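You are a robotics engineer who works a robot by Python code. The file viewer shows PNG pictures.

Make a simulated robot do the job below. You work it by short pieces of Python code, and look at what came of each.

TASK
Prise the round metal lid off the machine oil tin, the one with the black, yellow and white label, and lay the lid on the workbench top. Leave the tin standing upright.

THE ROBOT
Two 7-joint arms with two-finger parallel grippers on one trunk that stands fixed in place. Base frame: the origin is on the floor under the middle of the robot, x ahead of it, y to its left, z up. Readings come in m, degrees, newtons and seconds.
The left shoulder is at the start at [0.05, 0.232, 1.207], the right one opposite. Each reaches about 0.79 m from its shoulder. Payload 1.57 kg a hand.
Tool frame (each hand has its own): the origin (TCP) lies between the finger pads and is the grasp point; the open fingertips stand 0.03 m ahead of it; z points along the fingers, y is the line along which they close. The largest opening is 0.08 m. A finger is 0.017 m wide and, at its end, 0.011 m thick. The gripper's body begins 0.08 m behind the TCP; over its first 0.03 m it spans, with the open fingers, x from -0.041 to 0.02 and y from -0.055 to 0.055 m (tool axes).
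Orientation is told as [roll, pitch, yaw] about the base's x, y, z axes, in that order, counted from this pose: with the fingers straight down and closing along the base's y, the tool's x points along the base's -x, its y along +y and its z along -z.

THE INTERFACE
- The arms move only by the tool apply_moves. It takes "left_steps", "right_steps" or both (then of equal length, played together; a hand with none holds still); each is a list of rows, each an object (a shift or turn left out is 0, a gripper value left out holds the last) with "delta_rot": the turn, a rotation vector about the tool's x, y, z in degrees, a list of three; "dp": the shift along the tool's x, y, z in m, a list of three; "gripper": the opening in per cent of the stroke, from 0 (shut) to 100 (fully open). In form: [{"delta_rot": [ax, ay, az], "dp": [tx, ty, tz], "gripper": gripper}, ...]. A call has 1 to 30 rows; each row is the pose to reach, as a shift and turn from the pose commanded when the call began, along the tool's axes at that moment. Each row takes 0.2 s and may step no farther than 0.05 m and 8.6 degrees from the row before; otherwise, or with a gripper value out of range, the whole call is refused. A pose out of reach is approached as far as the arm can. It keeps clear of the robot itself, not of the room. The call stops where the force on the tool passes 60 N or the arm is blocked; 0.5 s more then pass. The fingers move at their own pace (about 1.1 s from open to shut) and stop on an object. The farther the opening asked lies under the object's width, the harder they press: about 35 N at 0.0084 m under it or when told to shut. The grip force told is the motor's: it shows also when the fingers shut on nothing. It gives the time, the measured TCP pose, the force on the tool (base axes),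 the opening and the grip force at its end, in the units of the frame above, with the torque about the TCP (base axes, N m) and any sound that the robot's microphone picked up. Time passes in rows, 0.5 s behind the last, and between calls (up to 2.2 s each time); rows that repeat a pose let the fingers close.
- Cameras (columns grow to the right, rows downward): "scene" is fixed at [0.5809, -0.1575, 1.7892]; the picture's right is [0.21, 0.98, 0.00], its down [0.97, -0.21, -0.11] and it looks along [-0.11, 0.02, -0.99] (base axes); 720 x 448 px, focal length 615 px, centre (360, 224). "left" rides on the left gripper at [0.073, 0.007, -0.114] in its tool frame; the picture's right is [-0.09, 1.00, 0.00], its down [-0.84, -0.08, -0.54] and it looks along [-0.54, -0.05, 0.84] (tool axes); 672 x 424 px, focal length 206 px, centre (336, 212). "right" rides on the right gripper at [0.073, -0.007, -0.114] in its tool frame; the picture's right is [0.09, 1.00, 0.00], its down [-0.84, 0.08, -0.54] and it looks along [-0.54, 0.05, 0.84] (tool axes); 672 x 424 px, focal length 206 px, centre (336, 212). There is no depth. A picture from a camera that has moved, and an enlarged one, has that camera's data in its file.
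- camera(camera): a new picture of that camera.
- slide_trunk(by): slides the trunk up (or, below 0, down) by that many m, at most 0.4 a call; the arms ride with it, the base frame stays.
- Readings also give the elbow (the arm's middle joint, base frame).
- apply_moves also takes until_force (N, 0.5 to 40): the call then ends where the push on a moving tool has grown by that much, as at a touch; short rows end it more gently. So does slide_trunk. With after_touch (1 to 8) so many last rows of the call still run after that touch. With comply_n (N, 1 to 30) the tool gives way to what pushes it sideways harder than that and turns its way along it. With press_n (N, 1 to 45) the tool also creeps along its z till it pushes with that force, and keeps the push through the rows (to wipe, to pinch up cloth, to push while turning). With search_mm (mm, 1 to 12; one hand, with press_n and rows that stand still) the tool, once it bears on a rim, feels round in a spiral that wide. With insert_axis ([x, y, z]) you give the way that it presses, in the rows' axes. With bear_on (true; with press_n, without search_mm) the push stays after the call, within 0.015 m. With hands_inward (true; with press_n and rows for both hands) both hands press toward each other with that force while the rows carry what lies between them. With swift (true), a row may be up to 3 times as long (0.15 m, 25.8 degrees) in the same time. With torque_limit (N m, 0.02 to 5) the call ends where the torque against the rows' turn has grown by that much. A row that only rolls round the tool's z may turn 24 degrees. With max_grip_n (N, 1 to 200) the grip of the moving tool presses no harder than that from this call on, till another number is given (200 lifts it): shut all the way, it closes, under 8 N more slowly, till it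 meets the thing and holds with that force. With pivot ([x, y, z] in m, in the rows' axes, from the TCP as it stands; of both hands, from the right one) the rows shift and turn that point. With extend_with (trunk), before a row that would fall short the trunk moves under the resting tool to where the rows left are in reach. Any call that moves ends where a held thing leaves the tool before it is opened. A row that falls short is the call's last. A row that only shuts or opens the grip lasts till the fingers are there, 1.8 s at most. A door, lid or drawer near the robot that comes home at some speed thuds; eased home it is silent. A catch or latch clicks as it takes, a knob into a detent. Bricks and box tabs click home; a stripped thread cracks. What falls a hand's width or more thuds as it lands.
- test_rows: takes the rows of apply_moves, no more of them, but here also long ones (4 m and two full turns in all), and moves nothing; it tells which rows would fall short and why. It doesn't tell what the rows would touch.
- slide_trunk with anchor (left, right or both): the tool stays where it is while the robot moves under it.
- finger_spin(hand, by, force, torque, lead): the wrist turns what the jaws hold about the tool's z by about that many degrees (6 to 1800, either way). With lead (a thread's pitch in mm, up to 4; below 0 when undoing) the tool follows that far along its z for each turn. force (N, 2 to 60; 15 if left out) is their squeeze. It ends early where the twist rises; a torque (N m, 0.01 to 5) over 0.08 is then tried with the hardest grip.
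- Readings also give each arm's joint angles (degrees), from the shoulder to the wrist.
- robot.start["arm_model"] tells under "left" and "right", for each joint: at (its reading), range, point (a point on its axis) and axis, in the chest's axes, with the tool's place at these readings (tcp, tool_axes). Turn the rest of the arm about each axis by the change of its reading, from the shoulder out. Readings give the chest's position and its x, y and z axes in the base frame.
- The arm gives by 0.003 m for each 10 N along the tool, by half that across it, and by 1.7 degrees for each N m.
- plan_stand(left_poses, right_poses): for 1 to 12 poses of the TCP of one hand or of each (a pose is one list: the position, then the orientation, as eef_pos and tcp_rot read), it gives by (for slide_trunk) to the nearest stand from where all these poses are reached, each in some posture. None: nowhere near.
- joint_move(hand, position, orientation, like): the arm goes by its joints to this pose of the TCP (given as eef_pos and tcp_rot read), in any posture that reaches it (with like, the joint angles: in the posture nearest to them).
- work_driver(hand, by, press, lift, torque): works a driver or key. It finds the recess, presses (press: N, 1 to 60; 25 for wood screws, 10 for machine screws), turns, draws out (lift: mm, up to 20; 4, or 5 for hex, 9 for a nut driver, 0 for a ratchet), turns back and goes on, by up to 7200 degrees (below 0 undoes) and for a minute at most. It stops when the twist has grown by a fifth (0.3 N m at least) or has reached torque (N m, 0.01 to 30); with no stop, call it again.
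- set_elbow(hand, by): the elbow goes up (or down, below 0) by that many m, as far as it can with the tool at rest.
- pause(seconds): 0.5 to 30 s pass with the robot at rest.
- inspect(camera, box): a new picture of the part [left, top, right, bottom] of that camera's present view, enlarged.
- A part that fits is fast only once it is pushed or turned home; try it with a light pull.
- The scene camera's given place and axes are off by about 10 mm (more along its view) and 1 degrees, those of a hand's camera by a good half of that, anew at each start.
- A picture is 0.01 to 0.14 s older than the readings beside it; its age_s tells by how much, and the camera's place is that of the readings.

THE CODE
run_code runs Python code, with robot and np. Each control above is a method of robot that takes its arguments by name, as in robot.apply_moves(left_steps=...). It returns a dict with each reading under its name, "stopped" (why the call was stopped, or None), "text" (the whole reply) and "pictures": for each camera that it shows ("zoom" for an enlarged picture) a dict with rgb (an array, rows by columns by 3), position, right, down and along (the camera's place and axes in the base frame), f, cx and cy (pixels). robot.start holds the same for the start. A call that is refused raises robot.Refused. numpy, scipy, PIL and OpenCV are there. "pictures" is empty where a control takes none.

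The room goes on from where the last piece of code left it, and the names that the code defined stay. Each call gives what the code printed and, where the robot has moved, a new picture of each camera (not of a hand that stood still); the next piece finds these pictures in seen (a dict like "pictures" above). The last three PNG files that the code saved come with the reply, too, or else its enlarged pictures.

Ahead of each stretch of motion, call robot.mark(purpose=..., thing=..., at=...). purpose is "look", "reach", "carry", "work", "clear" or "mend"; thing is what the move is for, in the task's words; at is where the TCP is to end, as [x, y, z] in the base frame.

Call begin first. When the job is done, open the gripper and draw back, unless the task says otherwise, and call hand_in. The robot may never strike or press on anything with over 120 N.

Request:
begin()

```text
The code runs in /workdir/runs/start0.
t: 0.0
left_eef_pos: [0.4096, 0.0333, 1.2354]
left_tcp_rot: [0.0, -0.1, 0.0]
left_wrist_force: [-0.7, -0.3, -0.6]
left_wrist_torque: [0.0, 0.0, -0.02]
left_opening: 0.0802
left_grip_force: 0.1
left_joint angles: [114.4, 12.5, -76.5, 78.1, -68.9, 112.1, -107.3]
left_elbow: [0.3151, 0.2759, 1.3295]
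right_eef_pos: [0.4161, -0.3596, 1.2129]
right_tcp_rot: [0.0, 0.0, 0.0]
right_wrist_force: [0.5, 0.6, -0.5]
right_wrist_torque: [-0.01, 0.04, 0.0]
right_opening: 0.0798
right_grip_force: 0.0
right_joint angles: [-23.0, 132.1, 33.8, 88.2, 128.1, -94.4, 20.5]
right_elbow: [0.1434, -0.4471, 1.3871]
trunk travel left (down, up): [-0.375, 0.068]
chest position: [0.0008, 0.0016, 1.206]
chest axes: [[1.0, -0.0004, 0.0], [0.0004, 1.0, 0.0], [0.0, 0.0, 1.0]]
at 0 s; pictures: scene, right, left
```

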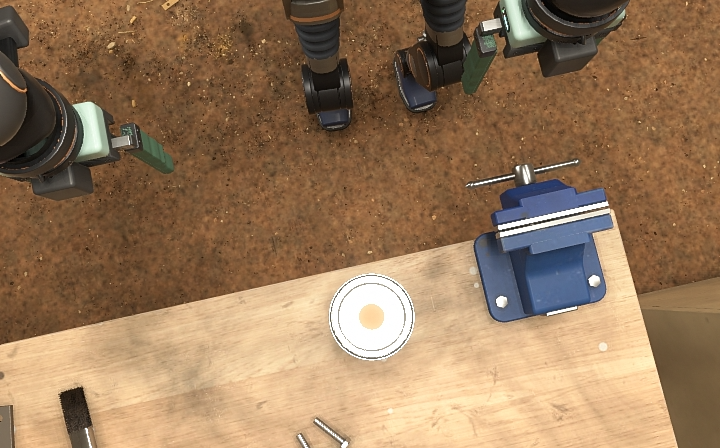

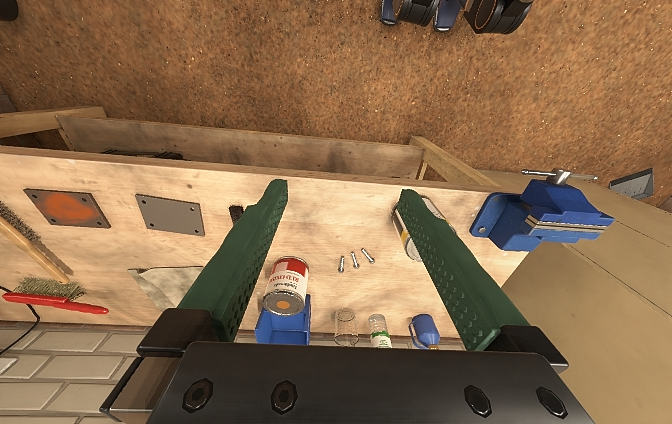

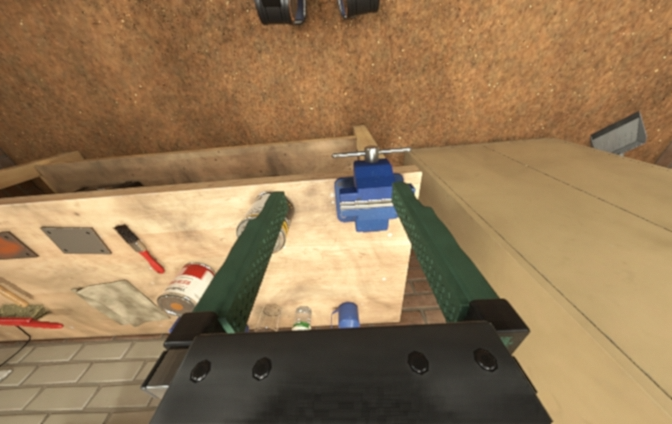

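```python
import numpy as np
from PIL import Image
print(robot.start.keys())
for k,v in robot.start['pictures'].items():
    print(k,{a:(np.round(b,4).tolist() if a!='rgb' else b.shape) for a,b in v.items()})
r=robot.inspect(camera='scene',box=[312,257,432,377])
Image.fromarray(r['pictures']['zoom']['rgb']).save('a.png')
z=r['pictures']['zoom']; print({a:(np.round(b,4).tolist() if a!='rgb' else b.shape) for a,b in z.items()})
r=robot.inspect(camera='right',box=[370,170,490,290])
Image.fromarray(r['pictures']['zoom']['rgb']).save('b.png')
r=robot.inspect(camera='left',box=[200,160,320,280])
Image.fromarray(r['pictures']['zoom']['rgb']).save('c.png')
print(robot.start['arm_model'])
```

```text
dict_keys(['stopped', 'text', 't', 'left_eef_pos', 'left_tcp_rot', 'left_wrist_force', 'left_wrist_torque', 'left_opening', 'left_grip_force', 'left_joint angles', 'left_elbow', 'right_eef_pos', 'right_tcp_rot', 'right_wrist_force', 'right_wrist_torque', 'right_opening', 'right_grip_force', 'right_joint angles', 'right_elbow', 'trunk travel left (down, up)', 'chest position', 'chest axes', 'pictures', 'arm_model'])
scene {'position': [0.5809, -0.1575, 1.7892], 'right': [0.212, 0.9773, 0.0], 'down': [0.971, -0.2107, -0.1133], 'along': [-0.1107, 0.024, -0.9936], 'f': 615.4, 'cx': 360.0, 'cy': 224.0, 'age_s': 0.117, 'rgb': (448, 720, 3)}
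right {'position': [0.343, -0.3654, 1.3281], 'right': [-0.0918, 0.9958, -0.0015], 'down': [0.8377, 0.078, 0.5405], 'along': [0.5383, 0.0484, -0.8414], 'f': 205.6, 'cx': 336.0, 'cy': 212.0, 'age_s': 0.018, 'rgb': (424, 672, 3)}
left {'position': [0.3368, 0.0385, 1.3489], 'right': [0.0936, 0.9956, 0.0002], 'down': [0.8362, -0.0787, 0.5428], 'along': [0.5403, -0.0507, -0.8399], 'f': 205.6, 'cx': 336.0, 'cy': 212.0, 'age_s': 0.036, 'rgb': (424, 672, 3)}
{'position': [0.5809, -0.1575, 1.7892], 'right': [0.212, 0.9773, 0.0], 'down': [0.971, -0.2107, -0.1133], 'along': [-0.1107, 0.024, -0.9936], 'f': 2297.6, 'cx': 315.2, 'cy': -123.2, 'age_s': 0.117, 'rgb': (448, 720, 3)}
{'left': {'at': [114.45, 12.51, -76.47, 78.12, -68.94, 112.12, -107.35], 'range': [[-66.0, 170.0], [-23.0, 147.0], [-147.0, 147.0], [2.0, 144.0], [-164.0, 164.0], [-115.0, 115.0], [-172.0, 172.0]], 'point': [[0.05, 0.1677, 0.0], [0.05, 0.2321, 0.0], [0.1285, 0.2512, 0.0357], [0.3136, 0.2769, 0.125], [0.3558, 0.2044, 0.166], [0.4092, 0.033, 0.2391], [0.4093, 0.033, 0.1841]], 'axis': [[0.0, -1.0, 0.0], [-0.4139, 0.0, 0.9103], [-0.8887, -0.2165, -0.4041], [0.4485, -0.2284, -0.8641], [-0.2757, 0.8843, -0.3769], [0.9546, 0.298, 0.0008], [-0.0009, 0.0001, 1.0]], 'slides': [False, False, False, False, False, False, False], 'tcp': [0.4094, 0.033, 0.0291], 'tool_axes': [[-1.0, 0.0002, -0.0009], [0.0002, 1.0, -0.0001], [0.0009, -0.0001, -1.0]]}, 'right': {'at': [-22.97, 132.07, 33.84, 88.18, 128.06, -94.35, 20.54], 'range': [[-66.0, 170.0], [-23.0, 147.0], [-147.0, 147.0], [2.0, 144.0], [-164.0, 164.0], [-115.0, 115.0], [-172.0, 172.0]], 'point': [[0.05, -0.1677, 0.0], [0.05, -0.2321, 0.0], [0.0731, -0.2977, 0.0545], [0.1455, -0.4433, 0.1828], [0.2353, -0.4265, 0.202], [0.4163, -0.3587, 0.2168], [0.4163, -0.3587, 0.1618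]], 'axis': [[0.0, -1.0, 0.0], [-0.9207, 0.0, 0.3903], [0.2615, -0.7424, 0.6169], [-0.2721, 0.5565, 0.785], [0.9339, 0.3494, 0.076], [0.3504, -0.9366, 0.0], [0.0001, 0.0, -1.0]], 'slides': [False, False, False, False, False, False, False], 'tcp': [0.4164, -0.3587, 0.0068], 'tool_axes': [[-1.0, 0.0004, -0.0001], [0.0004, 1.0, 0.0], [0.0001, 0.0, -1.0]]}}
at 0 s; pictures: a.png, b.png, c.png
```

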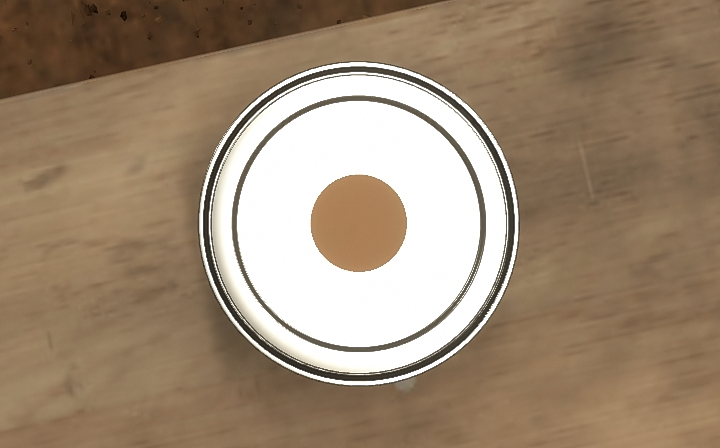

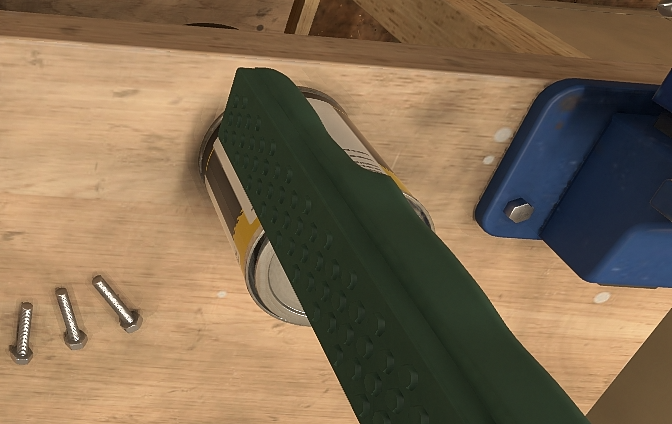

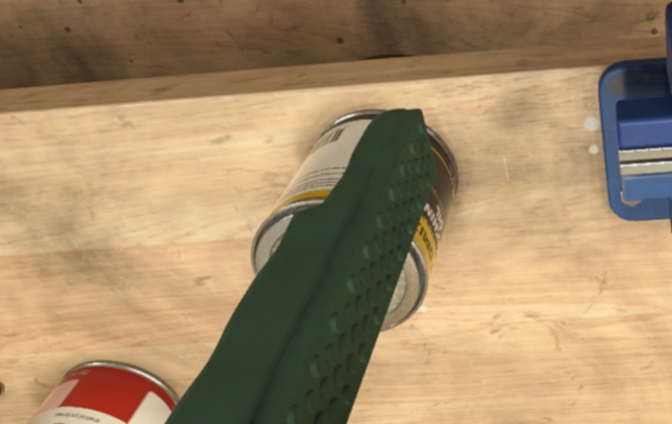

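```python
r=robot.inspect(camera='right',box=[0,130,240,350])
Image.fromarray(r['pictures']['zoom']['rgb']).save('a.png')
r=robot.inspect(camera='right',box=[230,210,470,360])
Image.fromarray(r['pictures']['zoom']['rgb']).save('b.png')
r=robot.inspect(camera='left',box=[0,170,250,350])
Image.fromarray(r['pictures']['zoom']['rgb']).save('c.png')
```

```text
at 0 s; pictures: a.png, b.png, c.png
```

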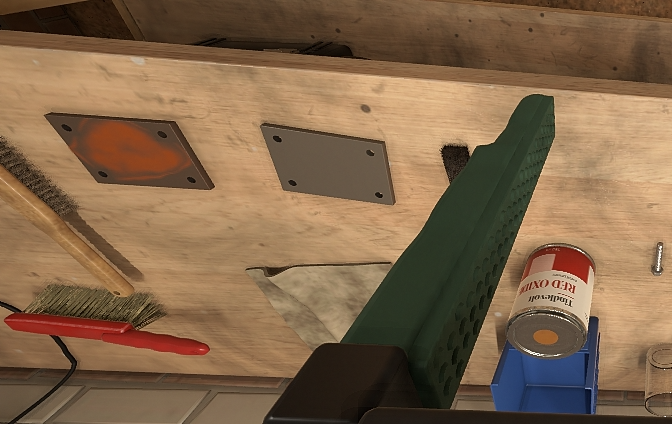

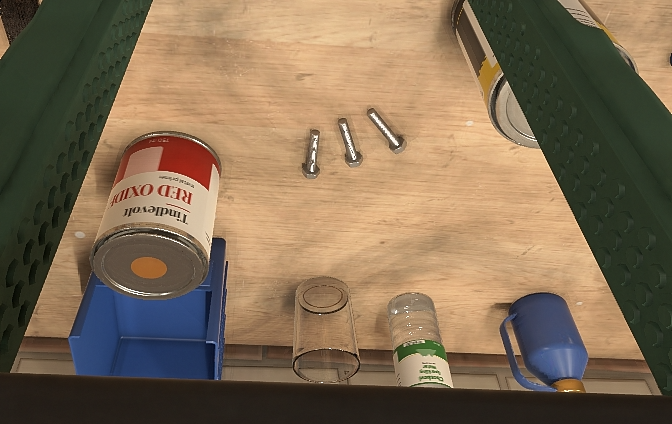

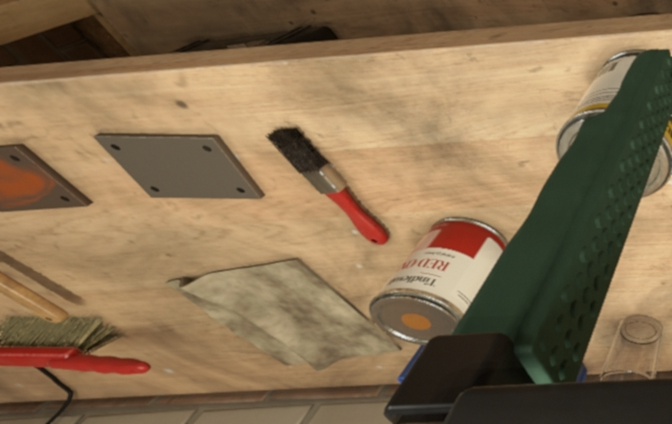

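```python
r=robot.inspect(camera='right',box=[256,275,316,325])
Image.fromarray(r['pictures']['zoom']['rgb']).save('a.png')
r=robot.inspect(camera='right',box=[385,215,445,270])
Image.fromarray(r['pictures']['zoom']['rgb']).save('b.png')
r=robot.inspect(camera='left',box=[230,200,305,260])
Image.fromarray(r['pictures']['zoom']['rgb']).save('c.png')
```

```text
at 0 s; pictures: a.png, b.png, c.png
```

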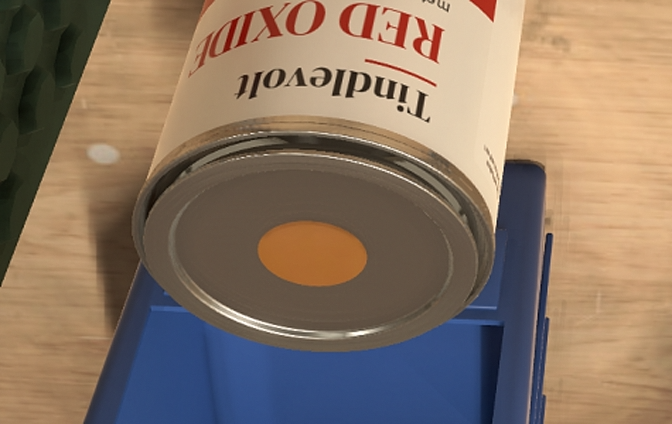

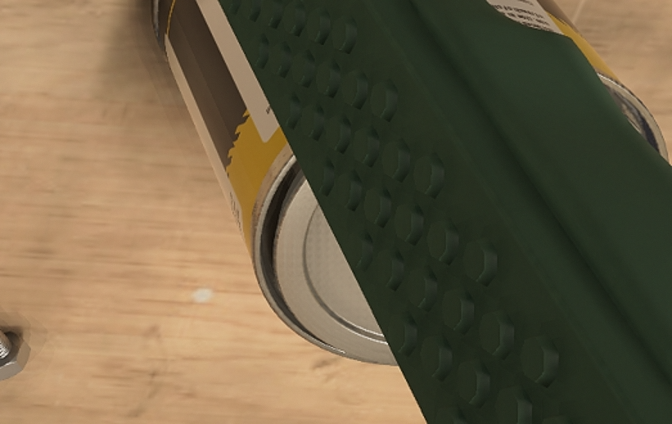

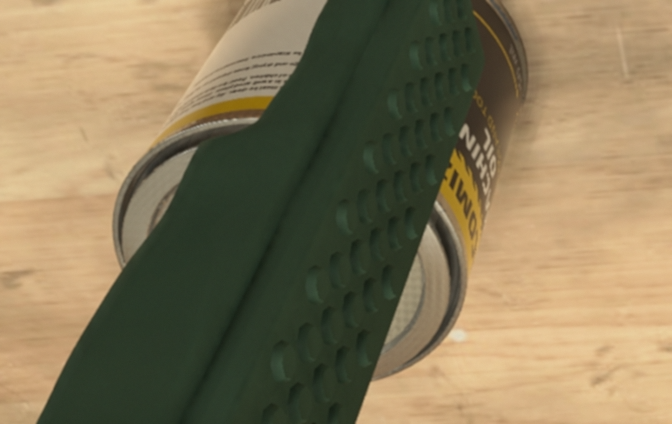

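```python
r=robot.inspect(camera='scene',box=[320,290,400,365])
Image.fromarray(r['pictures']['zoom']['rgb']).save('a.png')
r=robot.inspect(camera='left',box=[230,130,470,340])
Image.fromarray(r['pictures']['zoom']['rgb']).save('b.png')
r=robot.inspect(camera='right',box=[400,130,672,350])
Image.fromarray(r['pictures']['zoom']['rgb']).save('c.png')
```

```text
at 0 s; pictures: a.png, b.png, c.png
```

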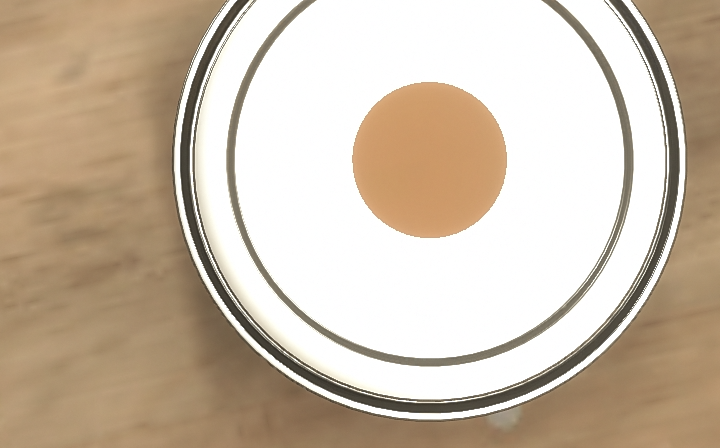

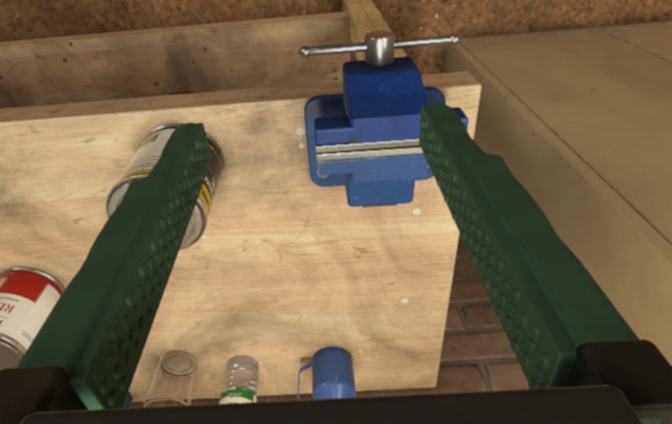

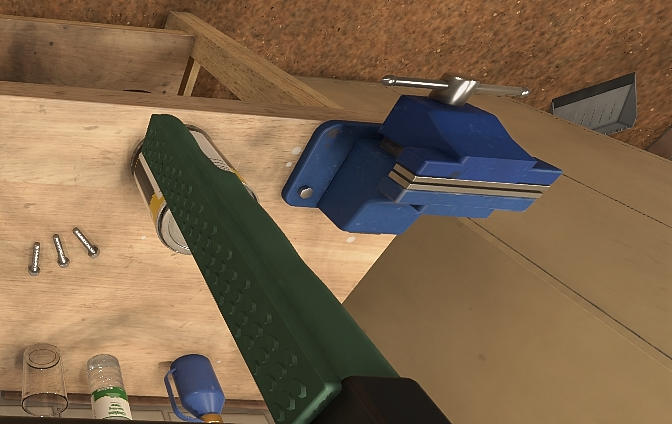

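```python
def ray(p,u,v):
    d=np.array(p['along'])+np.array(p['right'])*(u-p['cx'])/p['f']+np.array(p['down'])*(v-p['cy'])/p['f']
    return np.array(p['position']),d/np.linalg.norm(d)
def tri(*obs):
    A=np.zeros((3,3));b=np.zeros(3)
    for p,u,v in obs:
        o,d=ray(p,u,v);M=np.eye(3)-np.outer(d,d);A+=M;b+=M@o
    X=np.linalg.solve(A,b)
    return X,[float(np.linalg.norm(np.cross(X-ray(*ob)[0],ray(*ob)[1]))) for ob in obs]
def onz(p,u,v,z):
    o,d=ray(p,u,v);return o+d*(z-o[2])/d[2]
def proj(p,X):
    X=np.asarray(X)-np.array(p['position'])
    a=X@np.array(p['along'])
    return np.stack([p['cx']+p['f']*(X@np.array(p['right']))/a,p['cy']+p['f']*(X@np.array(p['down']))/a],-1)
def zoom(c,box,name=None):
    z=robot.inspect(camera=c,box=box)['pictures']['zoom']
    if name: Image.fromarray(z['rgb']).save(name)
    return z
S1=zoom('scene',[312,257,432,377])
R1=zoom('right',[370,170,490,290])
L1=zoom('left',[200,160,320,280])
print('spot',tri((S1,404,385),(R1,221,295),(L1,423,309)))
S0=robot.start['pictures']['scene'];R0=robot.start['pictures']['right'];L0=robot.start['pictures']['left']
print('spot2',tri((S0,473,270.5),(R1,502,135),(L1,590,124)))
print('spot3',tri((S0,476,285.5),(R1,489,160),(L1,593,150)))
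print('spot4',tri((S0,603,347),(R1,602,298)))
print('spot4 LR',tri((R1,221,295),(L1,423,309)),tri((R1,502,135),(L1,590,124)),tri((R1,489,160),(L1,593,150)))
```

```text
spot (array([ 0.69596249, -0.15040688,  0.93323528]), [0.021371908420993242, 0.024083582247487093, 0.017110009500624808])
spot2 (array([0.58029193, 0.0081486 , 0.89145529]), [0.0030758572997574797, 0.001644237119381172, 0.002856761912024779])
spot3 (array([0.60187843, 0.00797776, 0.89144392]), [0.0030249981775923277, 0.0022030272933616394, 0.0027667859219274804])
spot4 (array([0.72904685, 0.17056207, 0.88429796]), [0.0008451635075814581, 0.0008451635075812129])
spot4 LR (array([ 0.74155176, -0.15242349,  0.8953138 ]), [0.002205201714637303, 0.0022052017146374243]) (array([0.57730032, 0.0056205 , 0.89492782]), [0.0005132605551419843, 0.0005132605551418093]) (array([0.5981528 , 0.00560956, 0.89550073]), [0.0006220643938848321, 0.0006220643938850439])
at 0 s; pictures: 014_zoom.png, 015_zoom.png, 016_zoom.png
```

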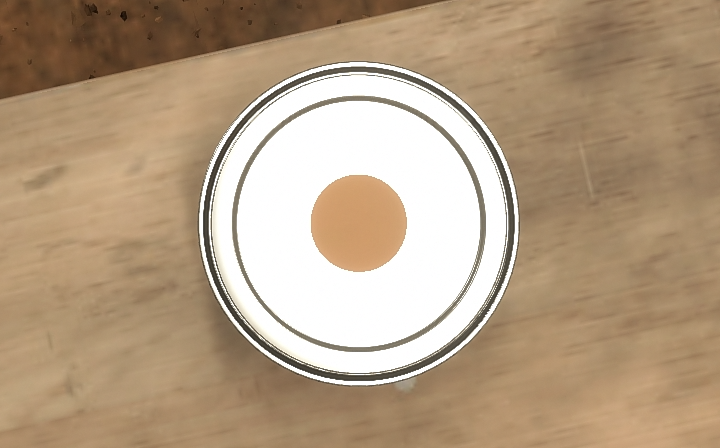

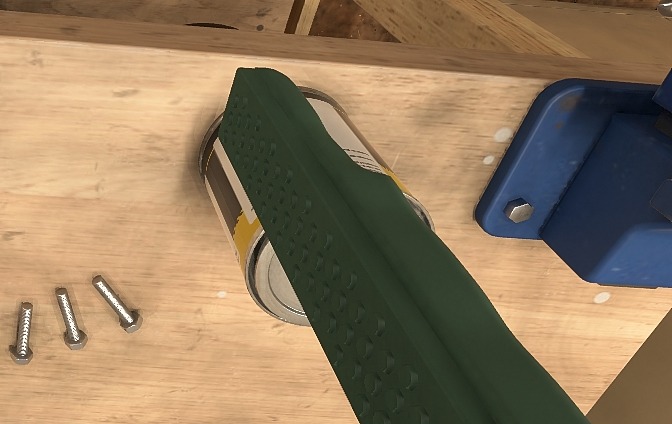

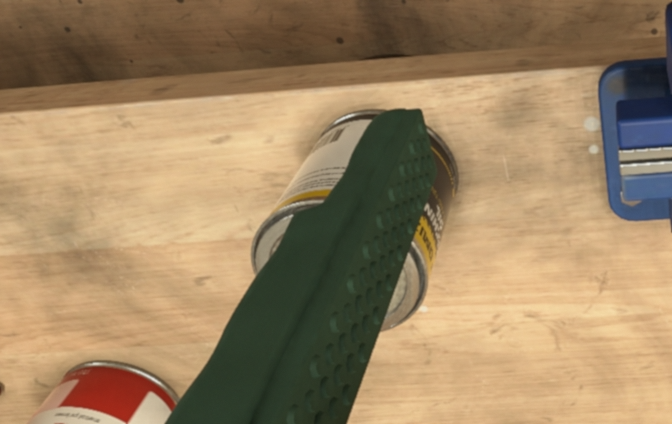

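```python
RR=zoom('right',[262,282,310,318],'a.png')
LR=zoom('left',[150,283,200,320],'b.png')
RT=zoom('right',[398,225,438,265],'c.png')
for z in (RR,LR,RT): print(z['f'],z['cx'],z['cy'])
```

```text
2421.5 924.9 -824.4
2356.1 2181.0 -813.6
2179.4 -533.2 -137.8
at 0 s; pictures: a.png, b.png, c.png
```

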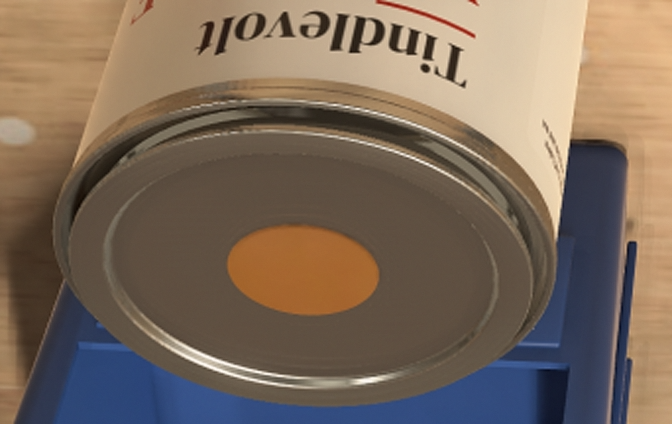

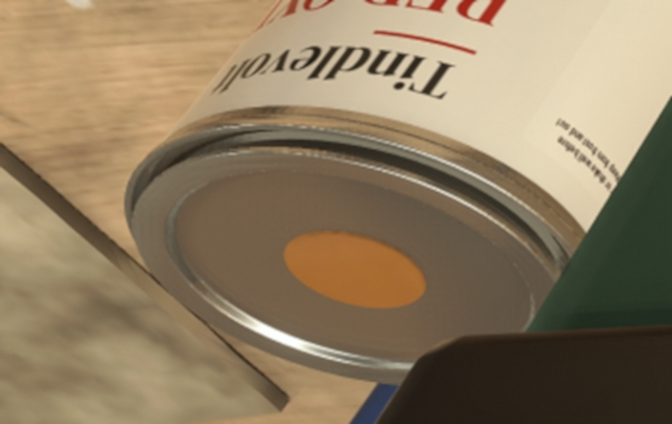

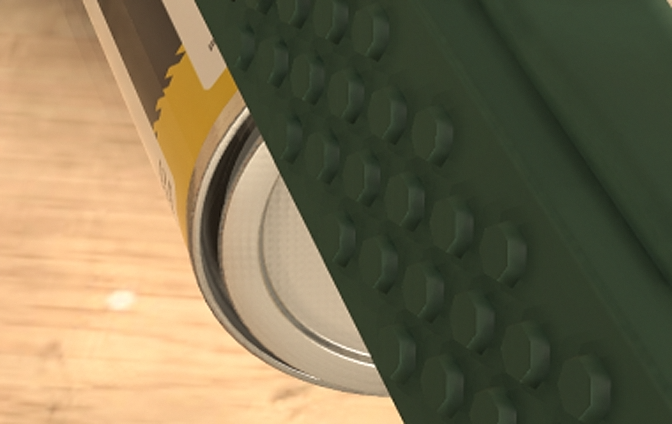

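```python
from scipy.optimize import least_squares
import cv2
print('red dot',tri((RR,303,270),(LR,355,270)))
def fitc(obs,x0,fix={}):
    # obs: list of (pic,[(u,v)..]); params cx,cy,z,r
    def full(q):
        x=list(x0);j=0
        for i in range(4):
            if i in fix: x[i]=fix[i]
            else: x[i]=q[j];j+=1
        return x
    def res(q):
        x=full(q);out=[]
        for p,pts in obs:
            for u,v in pts:
                P=onz(p,u,v,x[2]);out.append(np.hypot(P[0]-x[0],P[1]-x[1])-x[3])
        return out
    s=least_squares(res,[x0[i] for i in range(4) if i not in fix],x_scale=0.01)
    return np.round(full(s.x),4),np.round(np.array(s.fun)*1000,1)
zd=tri((RR,303,270),(LR,355,270))[0]
dot=fitc([(RR,[(227,265),(379,274),(300,224),(308,316),(250,236),(355,240),(250,299),(357,304)])],[zd[0],zd[1],zd[2],0.016],{2:zd[2]});print('dot',dot)
c=dot[0]
lid=[(69,248),(80,205),(120,166),(200,137),(290,131),(400,147),(480,190),(525,250),(532,280),(515,335),(450,384),(330,406),(220,392),(130,345),(85,295)]
print('lid',fitc([(RR,lid)],[c[0],c[1],c[2],0.05],{0:c[0],1:c[1]}), fitc([(RR,lid)],[c[0],c[1],c[2],0.05],{2:c[2]}))
rim=[(58,235),(75,180),(130,133),(200,108),(290,101),(400,117),(480,158),(535,215),(550,270)]
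print('rim',fitc([(RR,rim)],[c[0],c[1],c[2],0.05],{0:c[0],1:c[1]}))
# oil tin
top=[(RT,[(190,240),(197,185),(220,135),(200,290),(240,340),(300,378),(370,395)]),
     (L1,[(251,250),(258,228),(280,208),(255,272),(388,329),(412,315),(426,290),(428,268)]),
     (R1,[(420,208),(433,228)])]
print('oil rim hands',fitc(top,[0.64,-0.14,1.01,0.055]))
print('oil rim scene',fitc([(S1,[(198,224),(520,224),(359,61),(359,386)])],[0.64,-0.14,1.01,0.055],{2:1.02}))
base=[(R1,[(197,160),(203,135),(218,117),(305,88),(330,96)]),(L1,[(335,121),(365,110),(432,129),(452,155),(459,180)])]
print('oil base',fitc(base,[0.64,-0.14,0.895,0.055],{2:0.897}))
```

```text
red dot (array([ 0.82847215, -0.45441371,  1.01426776]), [0.004905172431090741, 0.004905172431091051])
dot (array([ 0.8379, -0.4558,  1.0143,  0.0165]), array([-0.1, -0.1,  0.4,  0.3, -0.6,  0.4,  0.3, -0.6]))
lid (array([ 0.8379, -0.4558,  1.0151,  0.0501]), array([-0.3, -0. , -0. , -0.5, -0.5,  1.3,  0.9, -0.3, -0.5, -0.7, -0.2,
        0.4,  1.3, -0.2, -0.8])) (array([ 0.8391, -0.4559,  1.0143,  0.0502]), array([-0.2,  0.1,  0. , -0.4, -0.5,  1.3,  0.9, -0.4, -0.6, -0.8, -0.3,
        0.3,  1.3, -0.2, -0.7]))
rim (array([ 0.8379, -0.4558,  1.0103,  0.0531]), array([ 0.6, -0.3, -0.6, -0.4, -0.2,  1. ,  0.2, -0.2, -0.2]))
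oil rim hands (array([ 0.6054, -0.1479,  1.0085,  0.0528]), array([-0.2, -0.4, -0.4,  0.4,  0.4,  1.5,  2.2, -0.5,  0.5,  1.5, -1.7,
       -2.1, -1.4, -0.7,  1.3, -0.8,  0.5]))
oil rim scene (array([ 0.6108, -0.1492,  1.02  ,  0.0533]), array([ 0.,  0., -0., -0.]))
oil base (array([ 0.6063, -0.149 ,  0.897 ,  0.0548]), array([-0.2,  0.9, -0.1, -0.6, -0. , -0.9,  0.3,  1.4, -0.2, -0.7]))
at 0 s; pictures: none, as the robot has not moved
```

```python
def ortho(p,z=0.894,x=(0.45,1.3),y=(-1.5,0.35),s=0.0015):
    xs=np.arange(x[1],x[0],-s);ys=np.arange(y[1],y[0],-s)
    X,Y=np.meshgrid(xs,ys,indexing='ij')
    uv=proj(p,np.stack([X,Y,np.full_like(X,z)],-1)).astype(np.float32)
    return cv2.remap(p['rgb'],uv[...,0],uv[...,1],cv2.INTER_CUBIC)
Image.fromarray(ortho(R0)).save('a.png');Image.fromarray(ortho(L0)).save('b.png')
zoom('right',[0,100,220,200],'c.png');
```

```text
at 0 s; pictures: a.png, b.png, c.png
```

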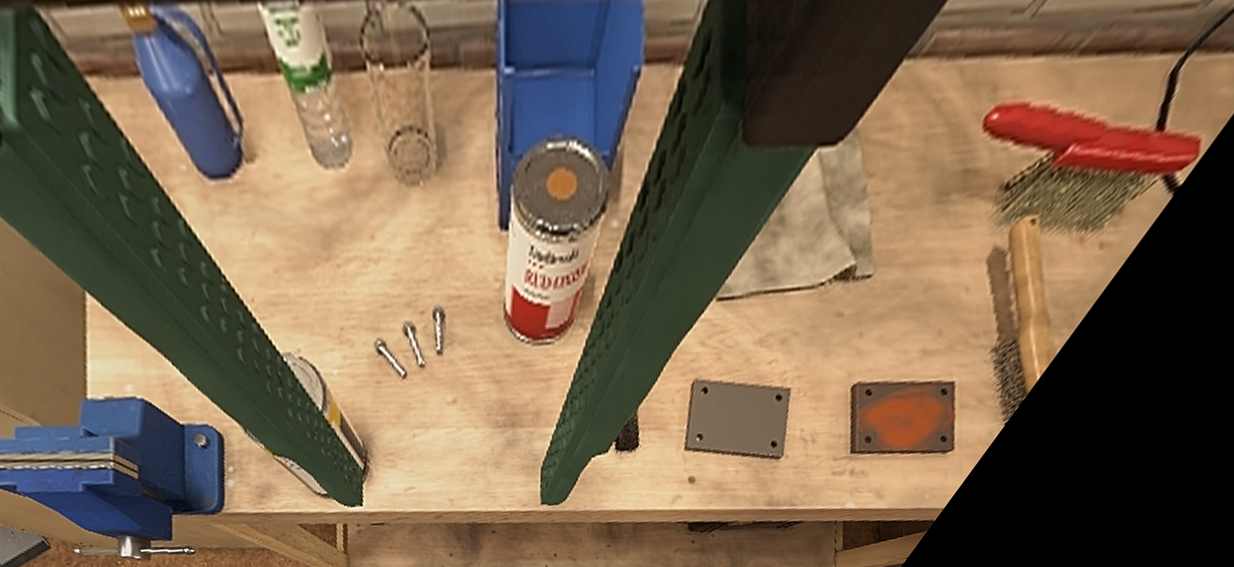

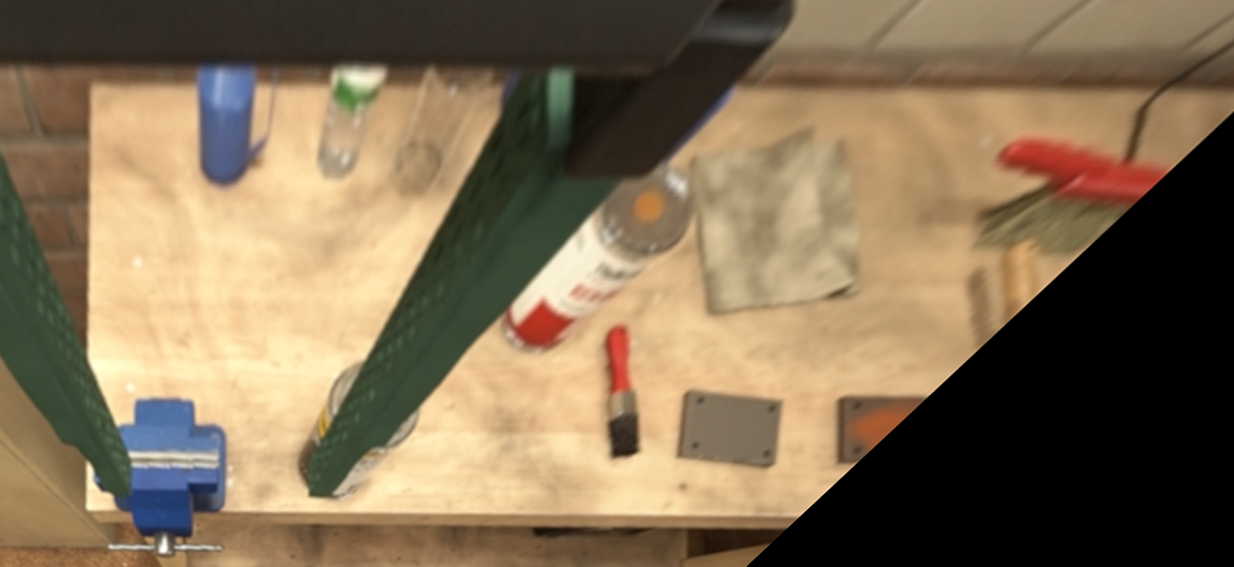

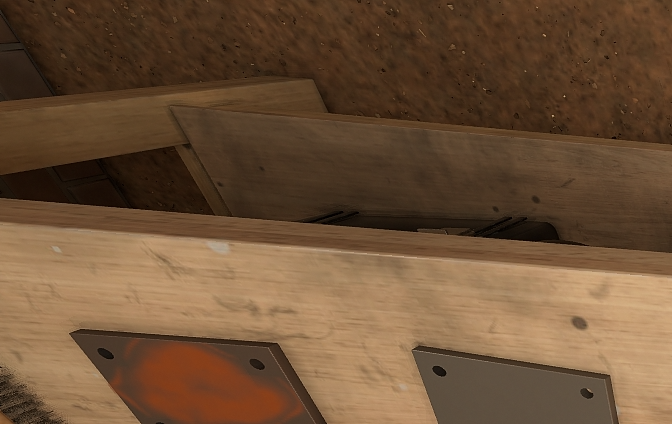

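```python
from scipy.spatial.transform import Rotation as Rot, Slerp
R00=np.diag([-1.,1,-1])
def rpy2R(a): return Rot.from_euler('xyz',a,degrees=True).as_matrix()@R00
def R2rpy(R): return Rot.from_matrix(R@R00).as_euler('xyz',degrees=True)
FT1=zoom('right',[255,170,305,215],'a.png')
FT2=zoom('right',[388,178,438,223],'b.png')
zoom('scene',[110,115,190,180],'c.png')
C=np.array([0.607,-0.149,1.009])
def er(t): return np.array([np.cos(np.radians(t)),np.sin(np.radians(t)),0])
Z=np.array([0,0,1.])
def Rright(th,tau):
    e=er(th);t=np.radians(tau)
    z=-e*np.sin(t)-Z*np.cos(t);y=-e*np.cos(t)+Z*np.sin(t)
    return np.stack([np.cross(y,z),y,z],1)
def Rleft(th,lean):
    e=er(th);f=er(th+90);t=np.radians(lean)
    z=f*np.sin(t)-Z*np.cos(t);y=-e
    return np.stack([np.cross(y,z),y,z],1)
for thr,thl in [(-90,-125),(-100,-135),(-110,-145)]:
    Rr=Rright(thr,15);pr=C+0.047*er(thr)-0.03*Rr[:,2]
    Rl=Rleft(thl,35);pl=C+0.063*er(thl)-0.03*Rl[:,2]
    print(thr,thl,np.round(pr,3),np.round(R2rpy(Rr),1),np.round(pl,3),np.round(R2rpy(Rl),1))
    print(robot.plan_stand(left_poses=[list(pl)+list(R2rpy(Rl))],right_poses=[list(pr)+list(R2rpy(Rr))])['text'])
```

```text
-90 -125 [ 0.607 -0.204  1.038] [15.  0.  0.] [ 0.557 -0.191  1.034] [  0. -35. -35.]
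by: None
-100 -135 [ 0.597 -0.203  1.038] [ 15.   0. -10.] [ 0.55  -0.181  1.034] [  0. -35. -45.]
by: 0.0
-110 -145 [ 0.588 -0.2    1.038] [ 15.   0. -20.] [ 0.546 -0.171  1.034] [  0. -35. -55.]
by: 0.0
at 0 s; pictures: scene, a.png, b.png, c.png
```

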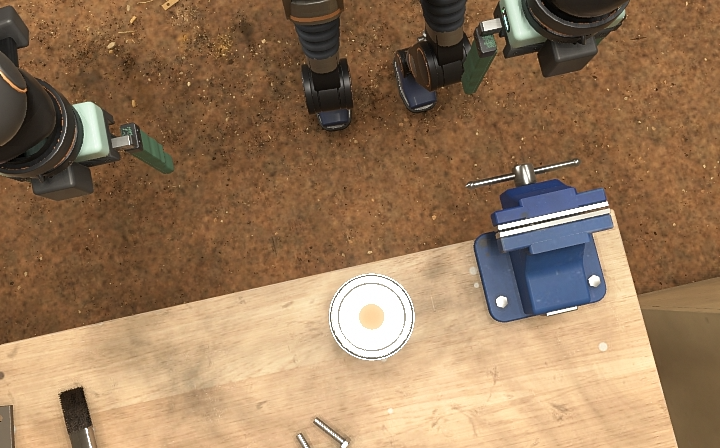

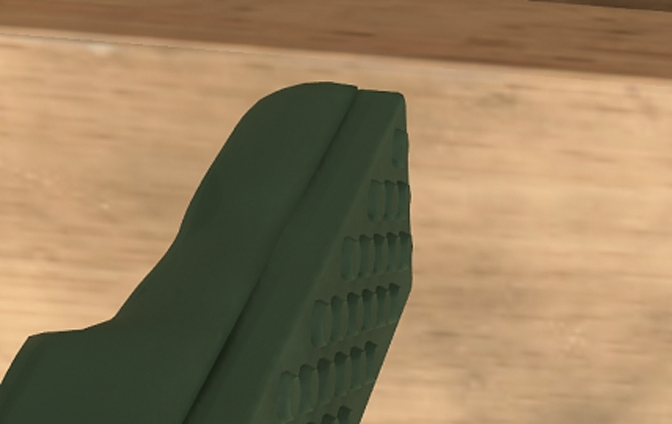

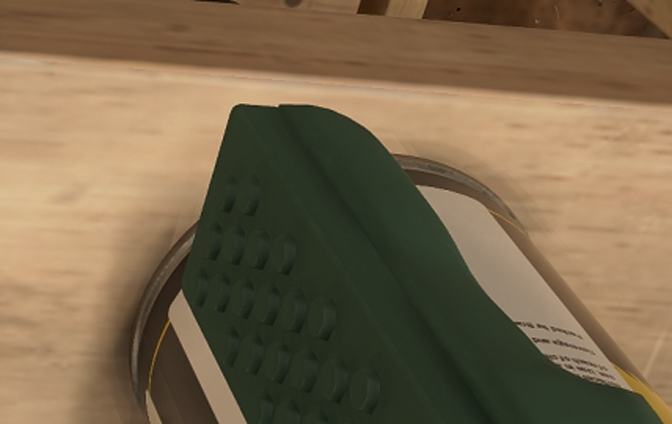

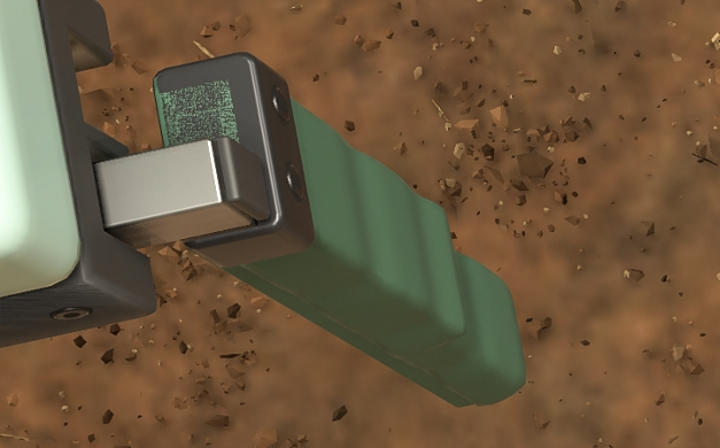

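```python
def Rleft(th,lean):
    e=er(th);f=er(th+90);t=np.radians(lean)
    z=f*np.sin(t)-Z*np.cos(t);x=e
    return np.stack([x,np.cross(z,x),z],1)
st=robot.start
cmd={h:(np.array(st[h+'_eef_pos']),rpy2R(st[h+'_tcp_rot'])) for h in('left','right')}
grip={'left':100.,'right':100.}
def rows_from(h,poses,grips=None):
    p0,R0_=cmd[h];out=[]
    for i,(p,R) in enumerate(poses):
        d={'dp':(R0_.T@(p-p0)).tolist(),'delta_rot':Rot.from_matrix(R0_.T@R).as_rotvec(degrees=True).tolist()}
        if grips is not None: d['gripper']=float(grips[i])
        out.append(d)
    return out
def ease(n):
    s=np.arange(1,n+1)/n;return 0.5-0.5*np.cos(np.pi*s)
def path(h,p1,R1,n,arc=np.zeros(3),lin=False):
    p0,Ra=cmd[h];s=np.arange(1,n+1)/n if lin else ease(n)
    sl=Slerp([0,1],Rot.from_matrix([Ra,R1]))
    return [(p0+(p1-p0)*a+np.array(arc)*4*a*(1-a),sl(min(a,1)).as_matrix()) for a in s]
last=st
def show(r,hands=('left','right')):
    print('stopped:',r.get('stopped'),'t',r.get('t'))
    for h in hands:
        print(h,r[h+'_eef_pos'],r[h+'_tcp_rot'],'F',r[h+'_wrist_force'],'T',r[h+'_wrist_torque'],'open',r[h+'_opening'],r[h+'_grip_force'])
def meas(r,h): return np.array(r[h+'_eef_pos']),rpy2R(r[h+'_tcp_rot'])
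def play(L=None,R=None,gl=None,gr=None,test=False,**kw):
    global last
    a={}
    if L is not None: a['left_steps']=rows_from('left',L,gl)
    if R is not None: a['right_steps']=rows_from('right',R,gr)
    if test: return robot.test_rows(**a)
    r=robot.apply_moves(**a,**kw);last=r
    for h,P in(('left',L),('right',R)):
        if P is not None: cmd[h]=P[-1] if not r['stopped'] else meas(r,h)
    return r
THL,THR=-150,-115
KL=np.array([-0.0085,-0.040,0.030])
RL=Rleft(THL,33);pL=C+0.0512*er(THL)-RL@KL
RR_=Rright(THR,15);pR=C+0.0465*er(THR)+0.003*Z-0.03*RR_[:,2]
print(pL,R2rpy(RL),pR,R2rpy(RR_))
Lp=path('left',pL+0.035*Z+0.003*er(THL),RL,12,arc=[0,0,0.02]);Rp=path('right',pR+0.04*Z,RR_,12,arc=[0,0,0.02])
print(play(Lp+[(pL,RL)],Rp+[(pR,RR_)],test=True)['text'])
```

```text
[ 0.53035529 -0.13564746  1.01237456] [-33.   0.  30.] [ 0.5840668  -0.1981804   1.04097777] [ 15.   0. -25.]
right hand would fall short: row 10, 11, 12, 13 (row 10: joint 1, 2 at its end (1 is at the shoulder); short by 0.009 m and 1.0 degrees; another posture of the arm reaches the last pose; with extend_with the robot looks for a place from which the rows are in reach)
at 0 s; pictures: scene
```

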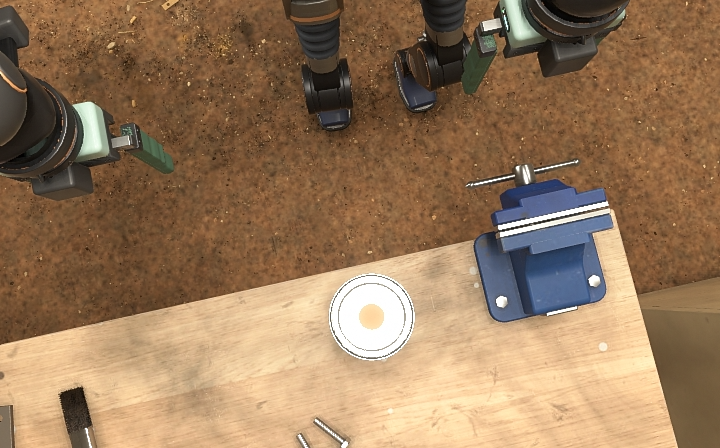

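```python
AM=robot.start['arm_model'];CH=np.array(st['chest position'])
def fk(h,q,chest=CH,full=False):
    m=AM[h];R=np.eye(3);t=np.zeros(3);pts=[];axs=[]
    for i in range(7):
        a=np.array(m['axis'][i]);a=a/np.linalg.norm(a);p=np.array(m['point'][i])
        pts.append(R@p+t+chest);axs.append(R@a)
        Ri=Rot.from_rotvec(a*np.radians(q[i]-m['at'][i])).as_matrix()
        t=t+R@(p-Ri@p);R=R@Ri
    P=R@np.array(m['tcp'])+t+chest;Rt=R@np.array(m['tool_axes']).T
    return (P,Rt,pts,axs) if full else (P,Rt)
def ik(h,p,R,q0,chest=CH,w=1e-5):
    lo,hi=np.array(AM[h]['range']).T
    def res(q):
        P,Rt=fk(h,q,chest)
        return np.r_[(P-p),0.2*Rot.from_matrix(Rt@R.T).as_rotvec(),w*(q-q0)]
    s=least_squares(res,np.clip(q0,lo+1e-3,hi-1e-3),bounds=(lo,hi))
    return s.x,np.linalg.norm(s.fun[:6])
rng=np.random.default_rng(0)
lo,hi=np.array(AM['right']['range']).T
sol=[]
for k in range(80):
    q,e=ik('right',pR,RR_,rng.uniform(lo,hi))
    if e<1e-3:
        el=fk('right',q,full=True)[2][3]
        sol.append((q,el,np.min(np.minimum(q-lo,hi-q))))
for q,el,m in sorted(sol,key=lambda s:s[0][0]): print(np.round(q),np.round(el,3),round(m))
q0=np.array(st['right_joint angles'])
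for dz in(0,-0.05,-0.1,-0.15,0.05):
    print(dz,ik('right',pR,RR_,q0,CH+Z*dz))
print(ik('left',pL,RL,np.array(st['left_joint angles'])))
```

```text
[  64.   12.  -17.   64.   38. -115.   43.] [ 0.319 -0.287  1.097] 0
[  64.   12.  -17.   64.   38. -115.   43.] [ 0.319 -0.287  1.097] 0
[  64.   12.  -17.   64.   38. -115.   43.] [ 0.319 -0.287  1.097] 0
[  64.   12.  -17.   64.   38. -115.   43.] [ 0.319 -0.287  1.097] 0
[  64.   12.  -17.   64.   38. -115.   43.] [ 0.319 -0.287  1.097] 0
[  64.   12.  -17.   64.   38. -115.   43.] [ 0.319 -0.287  1.097] 0
[  64.   12.  -17.   64.   38. -115.   43.] [ 0.319 -0.287  1.097] 0
[  64.   12.  -17.   64.   38. -115.   43.] [ 0.319 -0.287  1.097] 0
[  65.   14.  -20.   64.   42. -114.   45.] [ 0.319 -0.296  1.1  ] 1
[  66.   17.  -26.   64.   48. -111.   47.] [ 0.318 -0.308  1.107] 4
[  68.   20.  -31.   64.   54. -109.   49.] [ 0.317 -0.32   1.115] 6
[  68.   20.  -32.   64. -125.  109. -130.] [ 0.317 -0.322  1.116] 6
[  68.   20.  -32.   64. -125.  108. -130.] [ 0.317 -0.322  1.116] 7
[  69.   22.  -37.   64.   59. -106.   51.] [ 0.316 -0.331  1.123] 9
[  72.   25.  -44.   64.   66. -103.   53.] [ 0.315 -0.343  1.135] 12
[  72.  -21.   44.   64.  -38. -115.    4.] [ 0.321 -0.138  1.133] 0
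[  72.  -21.   44.   64.  -38. -115.    4.] [ 0.321 -0.138  1.133] 0
[  72.  -21.   44.   64.  -38. -115.    4.] [ 0.321 -0.138  1.133] 0
[ 78.  29. -57.  64.  76. -97.  55.] [ 0.312 -0.36   1.159] 18
[  81.   31.  -65.   64.  -98.   93. -124.] [ 0.311 -0.367  1.174] 22
[ 87.  33. -75.  64.  90. -88.  56.] [ 0.309 -0.373  1.196] 27
[  92.   33.  -85.   64.  -83.   83. -124.] [ 0.307 -0.376  1.216] 32
[ 93.  33. -88.  64.  99. -82.  56.] [ 0.307 -0.376  1.22 ] 33
[  93.   33.  -88.   64.  -81.   82. -124.] [ 0.307 -0.376  1.22 ] 33
[ 96.  33. -93.  64. 102. -80.  55.] [ 0.306 -0.376  1.23 ] 35
[  96.   33.  -93.   64.  -77.   80. -125.] [ 0.306 -0.376  1.231] 35
[  96.   33.  -94.   64.  -77.   79. -125.] [ 0.306 -0.376  1.233] 36
[  98.   33.  -97.   64.  -75.   78. -125.] [ 0.306 -0.376  1.238] 37
[ 98.  33. -98.  64. 106. -78.  55.] [ 0.306 -0.376  1.24 ] 37
[ 100.   33. -100.   64.  -72.   77. -126.] [ 0.305 -0.375  1.245] 38
[ 101.   33. -103.   64.  110.  -76.   54.] [ 0.305 -0.374  1.25 ] 39
[ 106.   32. -112.   64.  117.  -72.   52.] [ 0.304 -0.369  1.269] 35
[ 109.   30. -118.   64.  -58.   69. -129.] [ 0.303 -0.364  1.281] 29
[ 109.   30. -119.   64.  122.  -69.   51.] [ 0.303 -0.364  1.281] 28
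[ 114.  -23.  131.   64. -109.  -76.   -7.] [ 0.309 -0.129  1.308] 0
[ 114.  -23.  131.   64. -109.  -76.   -7.] [ 0.309 -0.129  1.308] 0
[ 116.   25. -136.   64.  -41.   62. -136.] [ 0.301 -0.343  1.314] 11
[ 119.   23. -142.   64.  -35.   60. -139.] [ 0.301 -0.333  1.325] 5
[ 119.   23. -142.   64.  -34.   60. -139.] [ 0.301 -0.333  1.325] 5
[ 120.  -16.  147.   64. -124.  -68.   -3.] [ 0.306 -0.158  1.336] 0
[ 120.  -16.  147.   64. -124.  -68.   -3.] [ 0.306 -0.158  1.336] 0
0 (array([-66.        , 147.        ,  54.43996216,  71.73848148,
       125.83865688, -62.01627022,  51.27486591]), np.float64(0.014839534096735779))
-0.05 (array([-66.        , 147.        ,  63.4908558 ,  67.44555965,
       122.279968  , -72.17930561,  52.5370785 ]), np.float64(0.010717104288674907))
-0.1 (array([-66.        , 147.        ,  73.01268133,  63.89405072,
       118.07059645, -81.10304505,  53.86460523]), np.float64(0.012278491230191573))
-0.15 (array([-66.        , 147.        ,  82.8086667 ,  61.19288791,
       113.40307194, -88.66231265,  55.22015449]), np.float64(0.01916919846841577))
0.05 (array([-66.        , 147.        ,  46.01263216,  76.57941443,
       128.60160379, -50.93906223,  50.13848749]), np.float64(0.025053275370779036))
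(array([  84.94700304,    0.91462066,  -85.91917961,   68.41464979,
       -100.74807037,   59.13775028,  -81.58394099]), np.float64(3.3437743571692504e-06))
at 0 s; pictures: none, as the robot has not moved
```

```python
pRa=pR+0.05*Z
for like in ([93,33,-88,64,99,-82,56],[106,32,-112,64,117,-72,52]):
    q1,e=ik('right',pRa,RR_,np.array(like,float));print(np.round(q1),e)
    for s in np.linspace(0,1,11):
        P,Rt,pts,ax=fk('right',q0+(q1-q0)*s,full=True);print(round(s,1),np.round(P,3),np.round(R2rpy(Rt)),np.round(pts[3],3))
```

```text
[ 98.  32. -87.  62. 101. -88.  56.] 3.8603751873260793e-07
0.0 [ 0.417 -0.357  1.212] [-0.  0.  0.] [ 0.146 -0.442  1.389]
0.1 [ 0.399 -0.438  1.214] [  6.  -4. -16.] [ 0.1   -0.476  1.362]
0.2 [ 0.38  -0.495  1.188] [ 15.  -4. -29.] [ 0.068 -0.502  1.32 ]
0.3 [ 0.373 -0.523  1.143] [ 22.   1. -38.] [ 0.056 -0.519  1.27 ]
0.4 [ 0.385 -0.52   1.092] [ 28.   7. -43.] [ 0.066 -0.525  1.22 ]
0.5 [ 0.414 -0.488  1.048] [ 32.  13. -43.] [ 0.095 -0.521  1.178]
0.6 [ 0.454 -0.435  1.021] [ 34.  17. -40.] [ 0.139 -0.507  1.152]
0.7 [ 0.495 -0.369  1.014] [ 33.  18. -35.] [ 0.19  -0.484  1.145]
0.8 [ 0.532 -0.303  1.025] [ 29.  15. -31.] [ 0.24  -0.452  1.161]
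0.9 [ 0.561 -0.243  1.052] [ 23.  10. -27.] [ 0.282 -0.414  1.195]
1.0 [ 0.584 -0.198  1.091] [ 15.  -0. -25.] [ 0.308 -0.37   1.243]
[ 110.   31. -111.   62.  119.  -78.   52.] 3.98369513617011e-07
0.0 [ 0.417 -0.357  1.212] [-0.  0.  0.] [ 0.146 -0.442  1.389]
0.1 [ 0.397 -0.438  1.21 ] [  8.  -3. -17.] [ 0.097 -0.477  1.362]
0.2 [ 0.378 -0.493  1.179] [ 18.  -2. -30.] [ 0.064 -0.503  1.318]
0.3 [ 0.375 -0.513  1.129] [ 27.   4. -39.] [ 0.053 -0.52   1.266]
0.4 [ 0.392 -0.499  1.076] [ 34.  11. -42.] [ 0.067 -0.525  1.215]
0.5 [ 0.425 -0.455  1.034] [ 39.  17. -40.] [ 0.101 -0.52   1.176]
0.6 [ 0.465 -0.392  1.012] [ 40.  21. -36.] [ 0.149 -0.504  1.156]
0.7 [ 0.503 -0.323  1.01 ] [ 38.  22. -31.] [ 0.203 -0.479  1.159]
0.8 [ 0.533 -0.262  1.023] [ 33.  18. -27.] [ 0.251 -0.447  1.186]
0.9 [ 0.559 -0.218  1.049] [ 25.  11. -25.] [ 0.285 -0.408  1.231]
1.0 [ 0.584 -0.198  1.091] [ 15.  -0. -25.] [ 0.3   -0.364  1.289]
at 0 s; pictures: none, as the robot has not moved
```

```python
pRa=pR+0.07*Z
q1,e=ik('right',pRa,RR_,np.array([100,32,-95,62,105,-85,55.]));print(np.round(q1),e)
robot.mark(purpose='reach',thing='lid of the machine oil tin',at=pRa.tolist())
r=robot.joint_move(hand='right',position=pRa.tolist(),orientation=R2rpy(RR_).tolist(),like=q1.tolist());last=r
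print(r['text'])
cmd['right']=(pRa,RR_)
```

```text
[103.  31. -93.  60. 107. -87.  55.] 2.4082932223910104e-07
t: 4.6
left_eef_pos: [0.4097, 0.0335, 1.2352]
left_tcp_rot: [0.0, 0.0, 0.0]
left_wrist_force: [0.2, 0.8, 0.9]
left_wrist_torque: [-0.05, 0.06, 0.01]
left_opening: 0.0802
left_grip_force: 0.0
left_joint angles: [114.7, 12.5, -76.9, 78.1, -68.7, 111.9, -107.5]
left_elbow: [0.3116, 0.279, 1.3307]
right_eef_pos: [0.5842, -0.1966, 1.1111]
right_tcp_rot: [15.0, 0.2, -25.1]
right_wrist_force: [0.1, 0.2, -0.3]
right_wrist_torque: [-0.01, -0.05, -0.01]
right_opening: 0.0798
right_grip_force: 0.1
right_joint angles: [100.2, 30.9, -86.6, 59.5, 102.0, -89.6, 55.2]
right_elbow: [0.3092, -0.3665, 1.2553]
trunk travel left (down, up): [-0.375, 0.068]
chest position: [0.0008, 0.0018, 1.2058]
chest axes: [[1.0, 0.0, -0.0001], [0.0, 1.0, -0.0002], [0.0001, 0.0002, 1.0]]
at 5 s; pictures: scene, right
```

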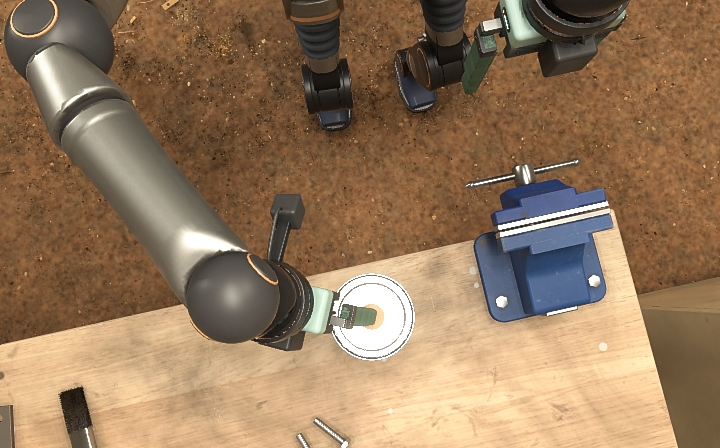

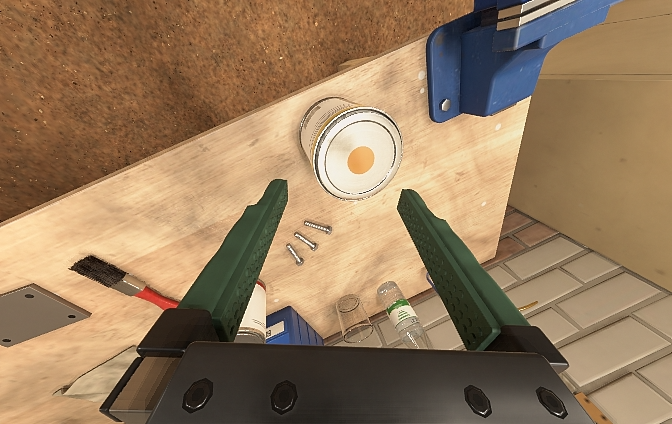

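```python
R2=zoom('right',[290,92,420,206],'a.png')
R2b=zoom('right',[300,115,360,165],'b.png')
R2c=zoom('right',[350,150,410,205],'c.png')
R2full=seen['right']
```

```text
at 5 s; pictures: a.png, b.png, c.png
```

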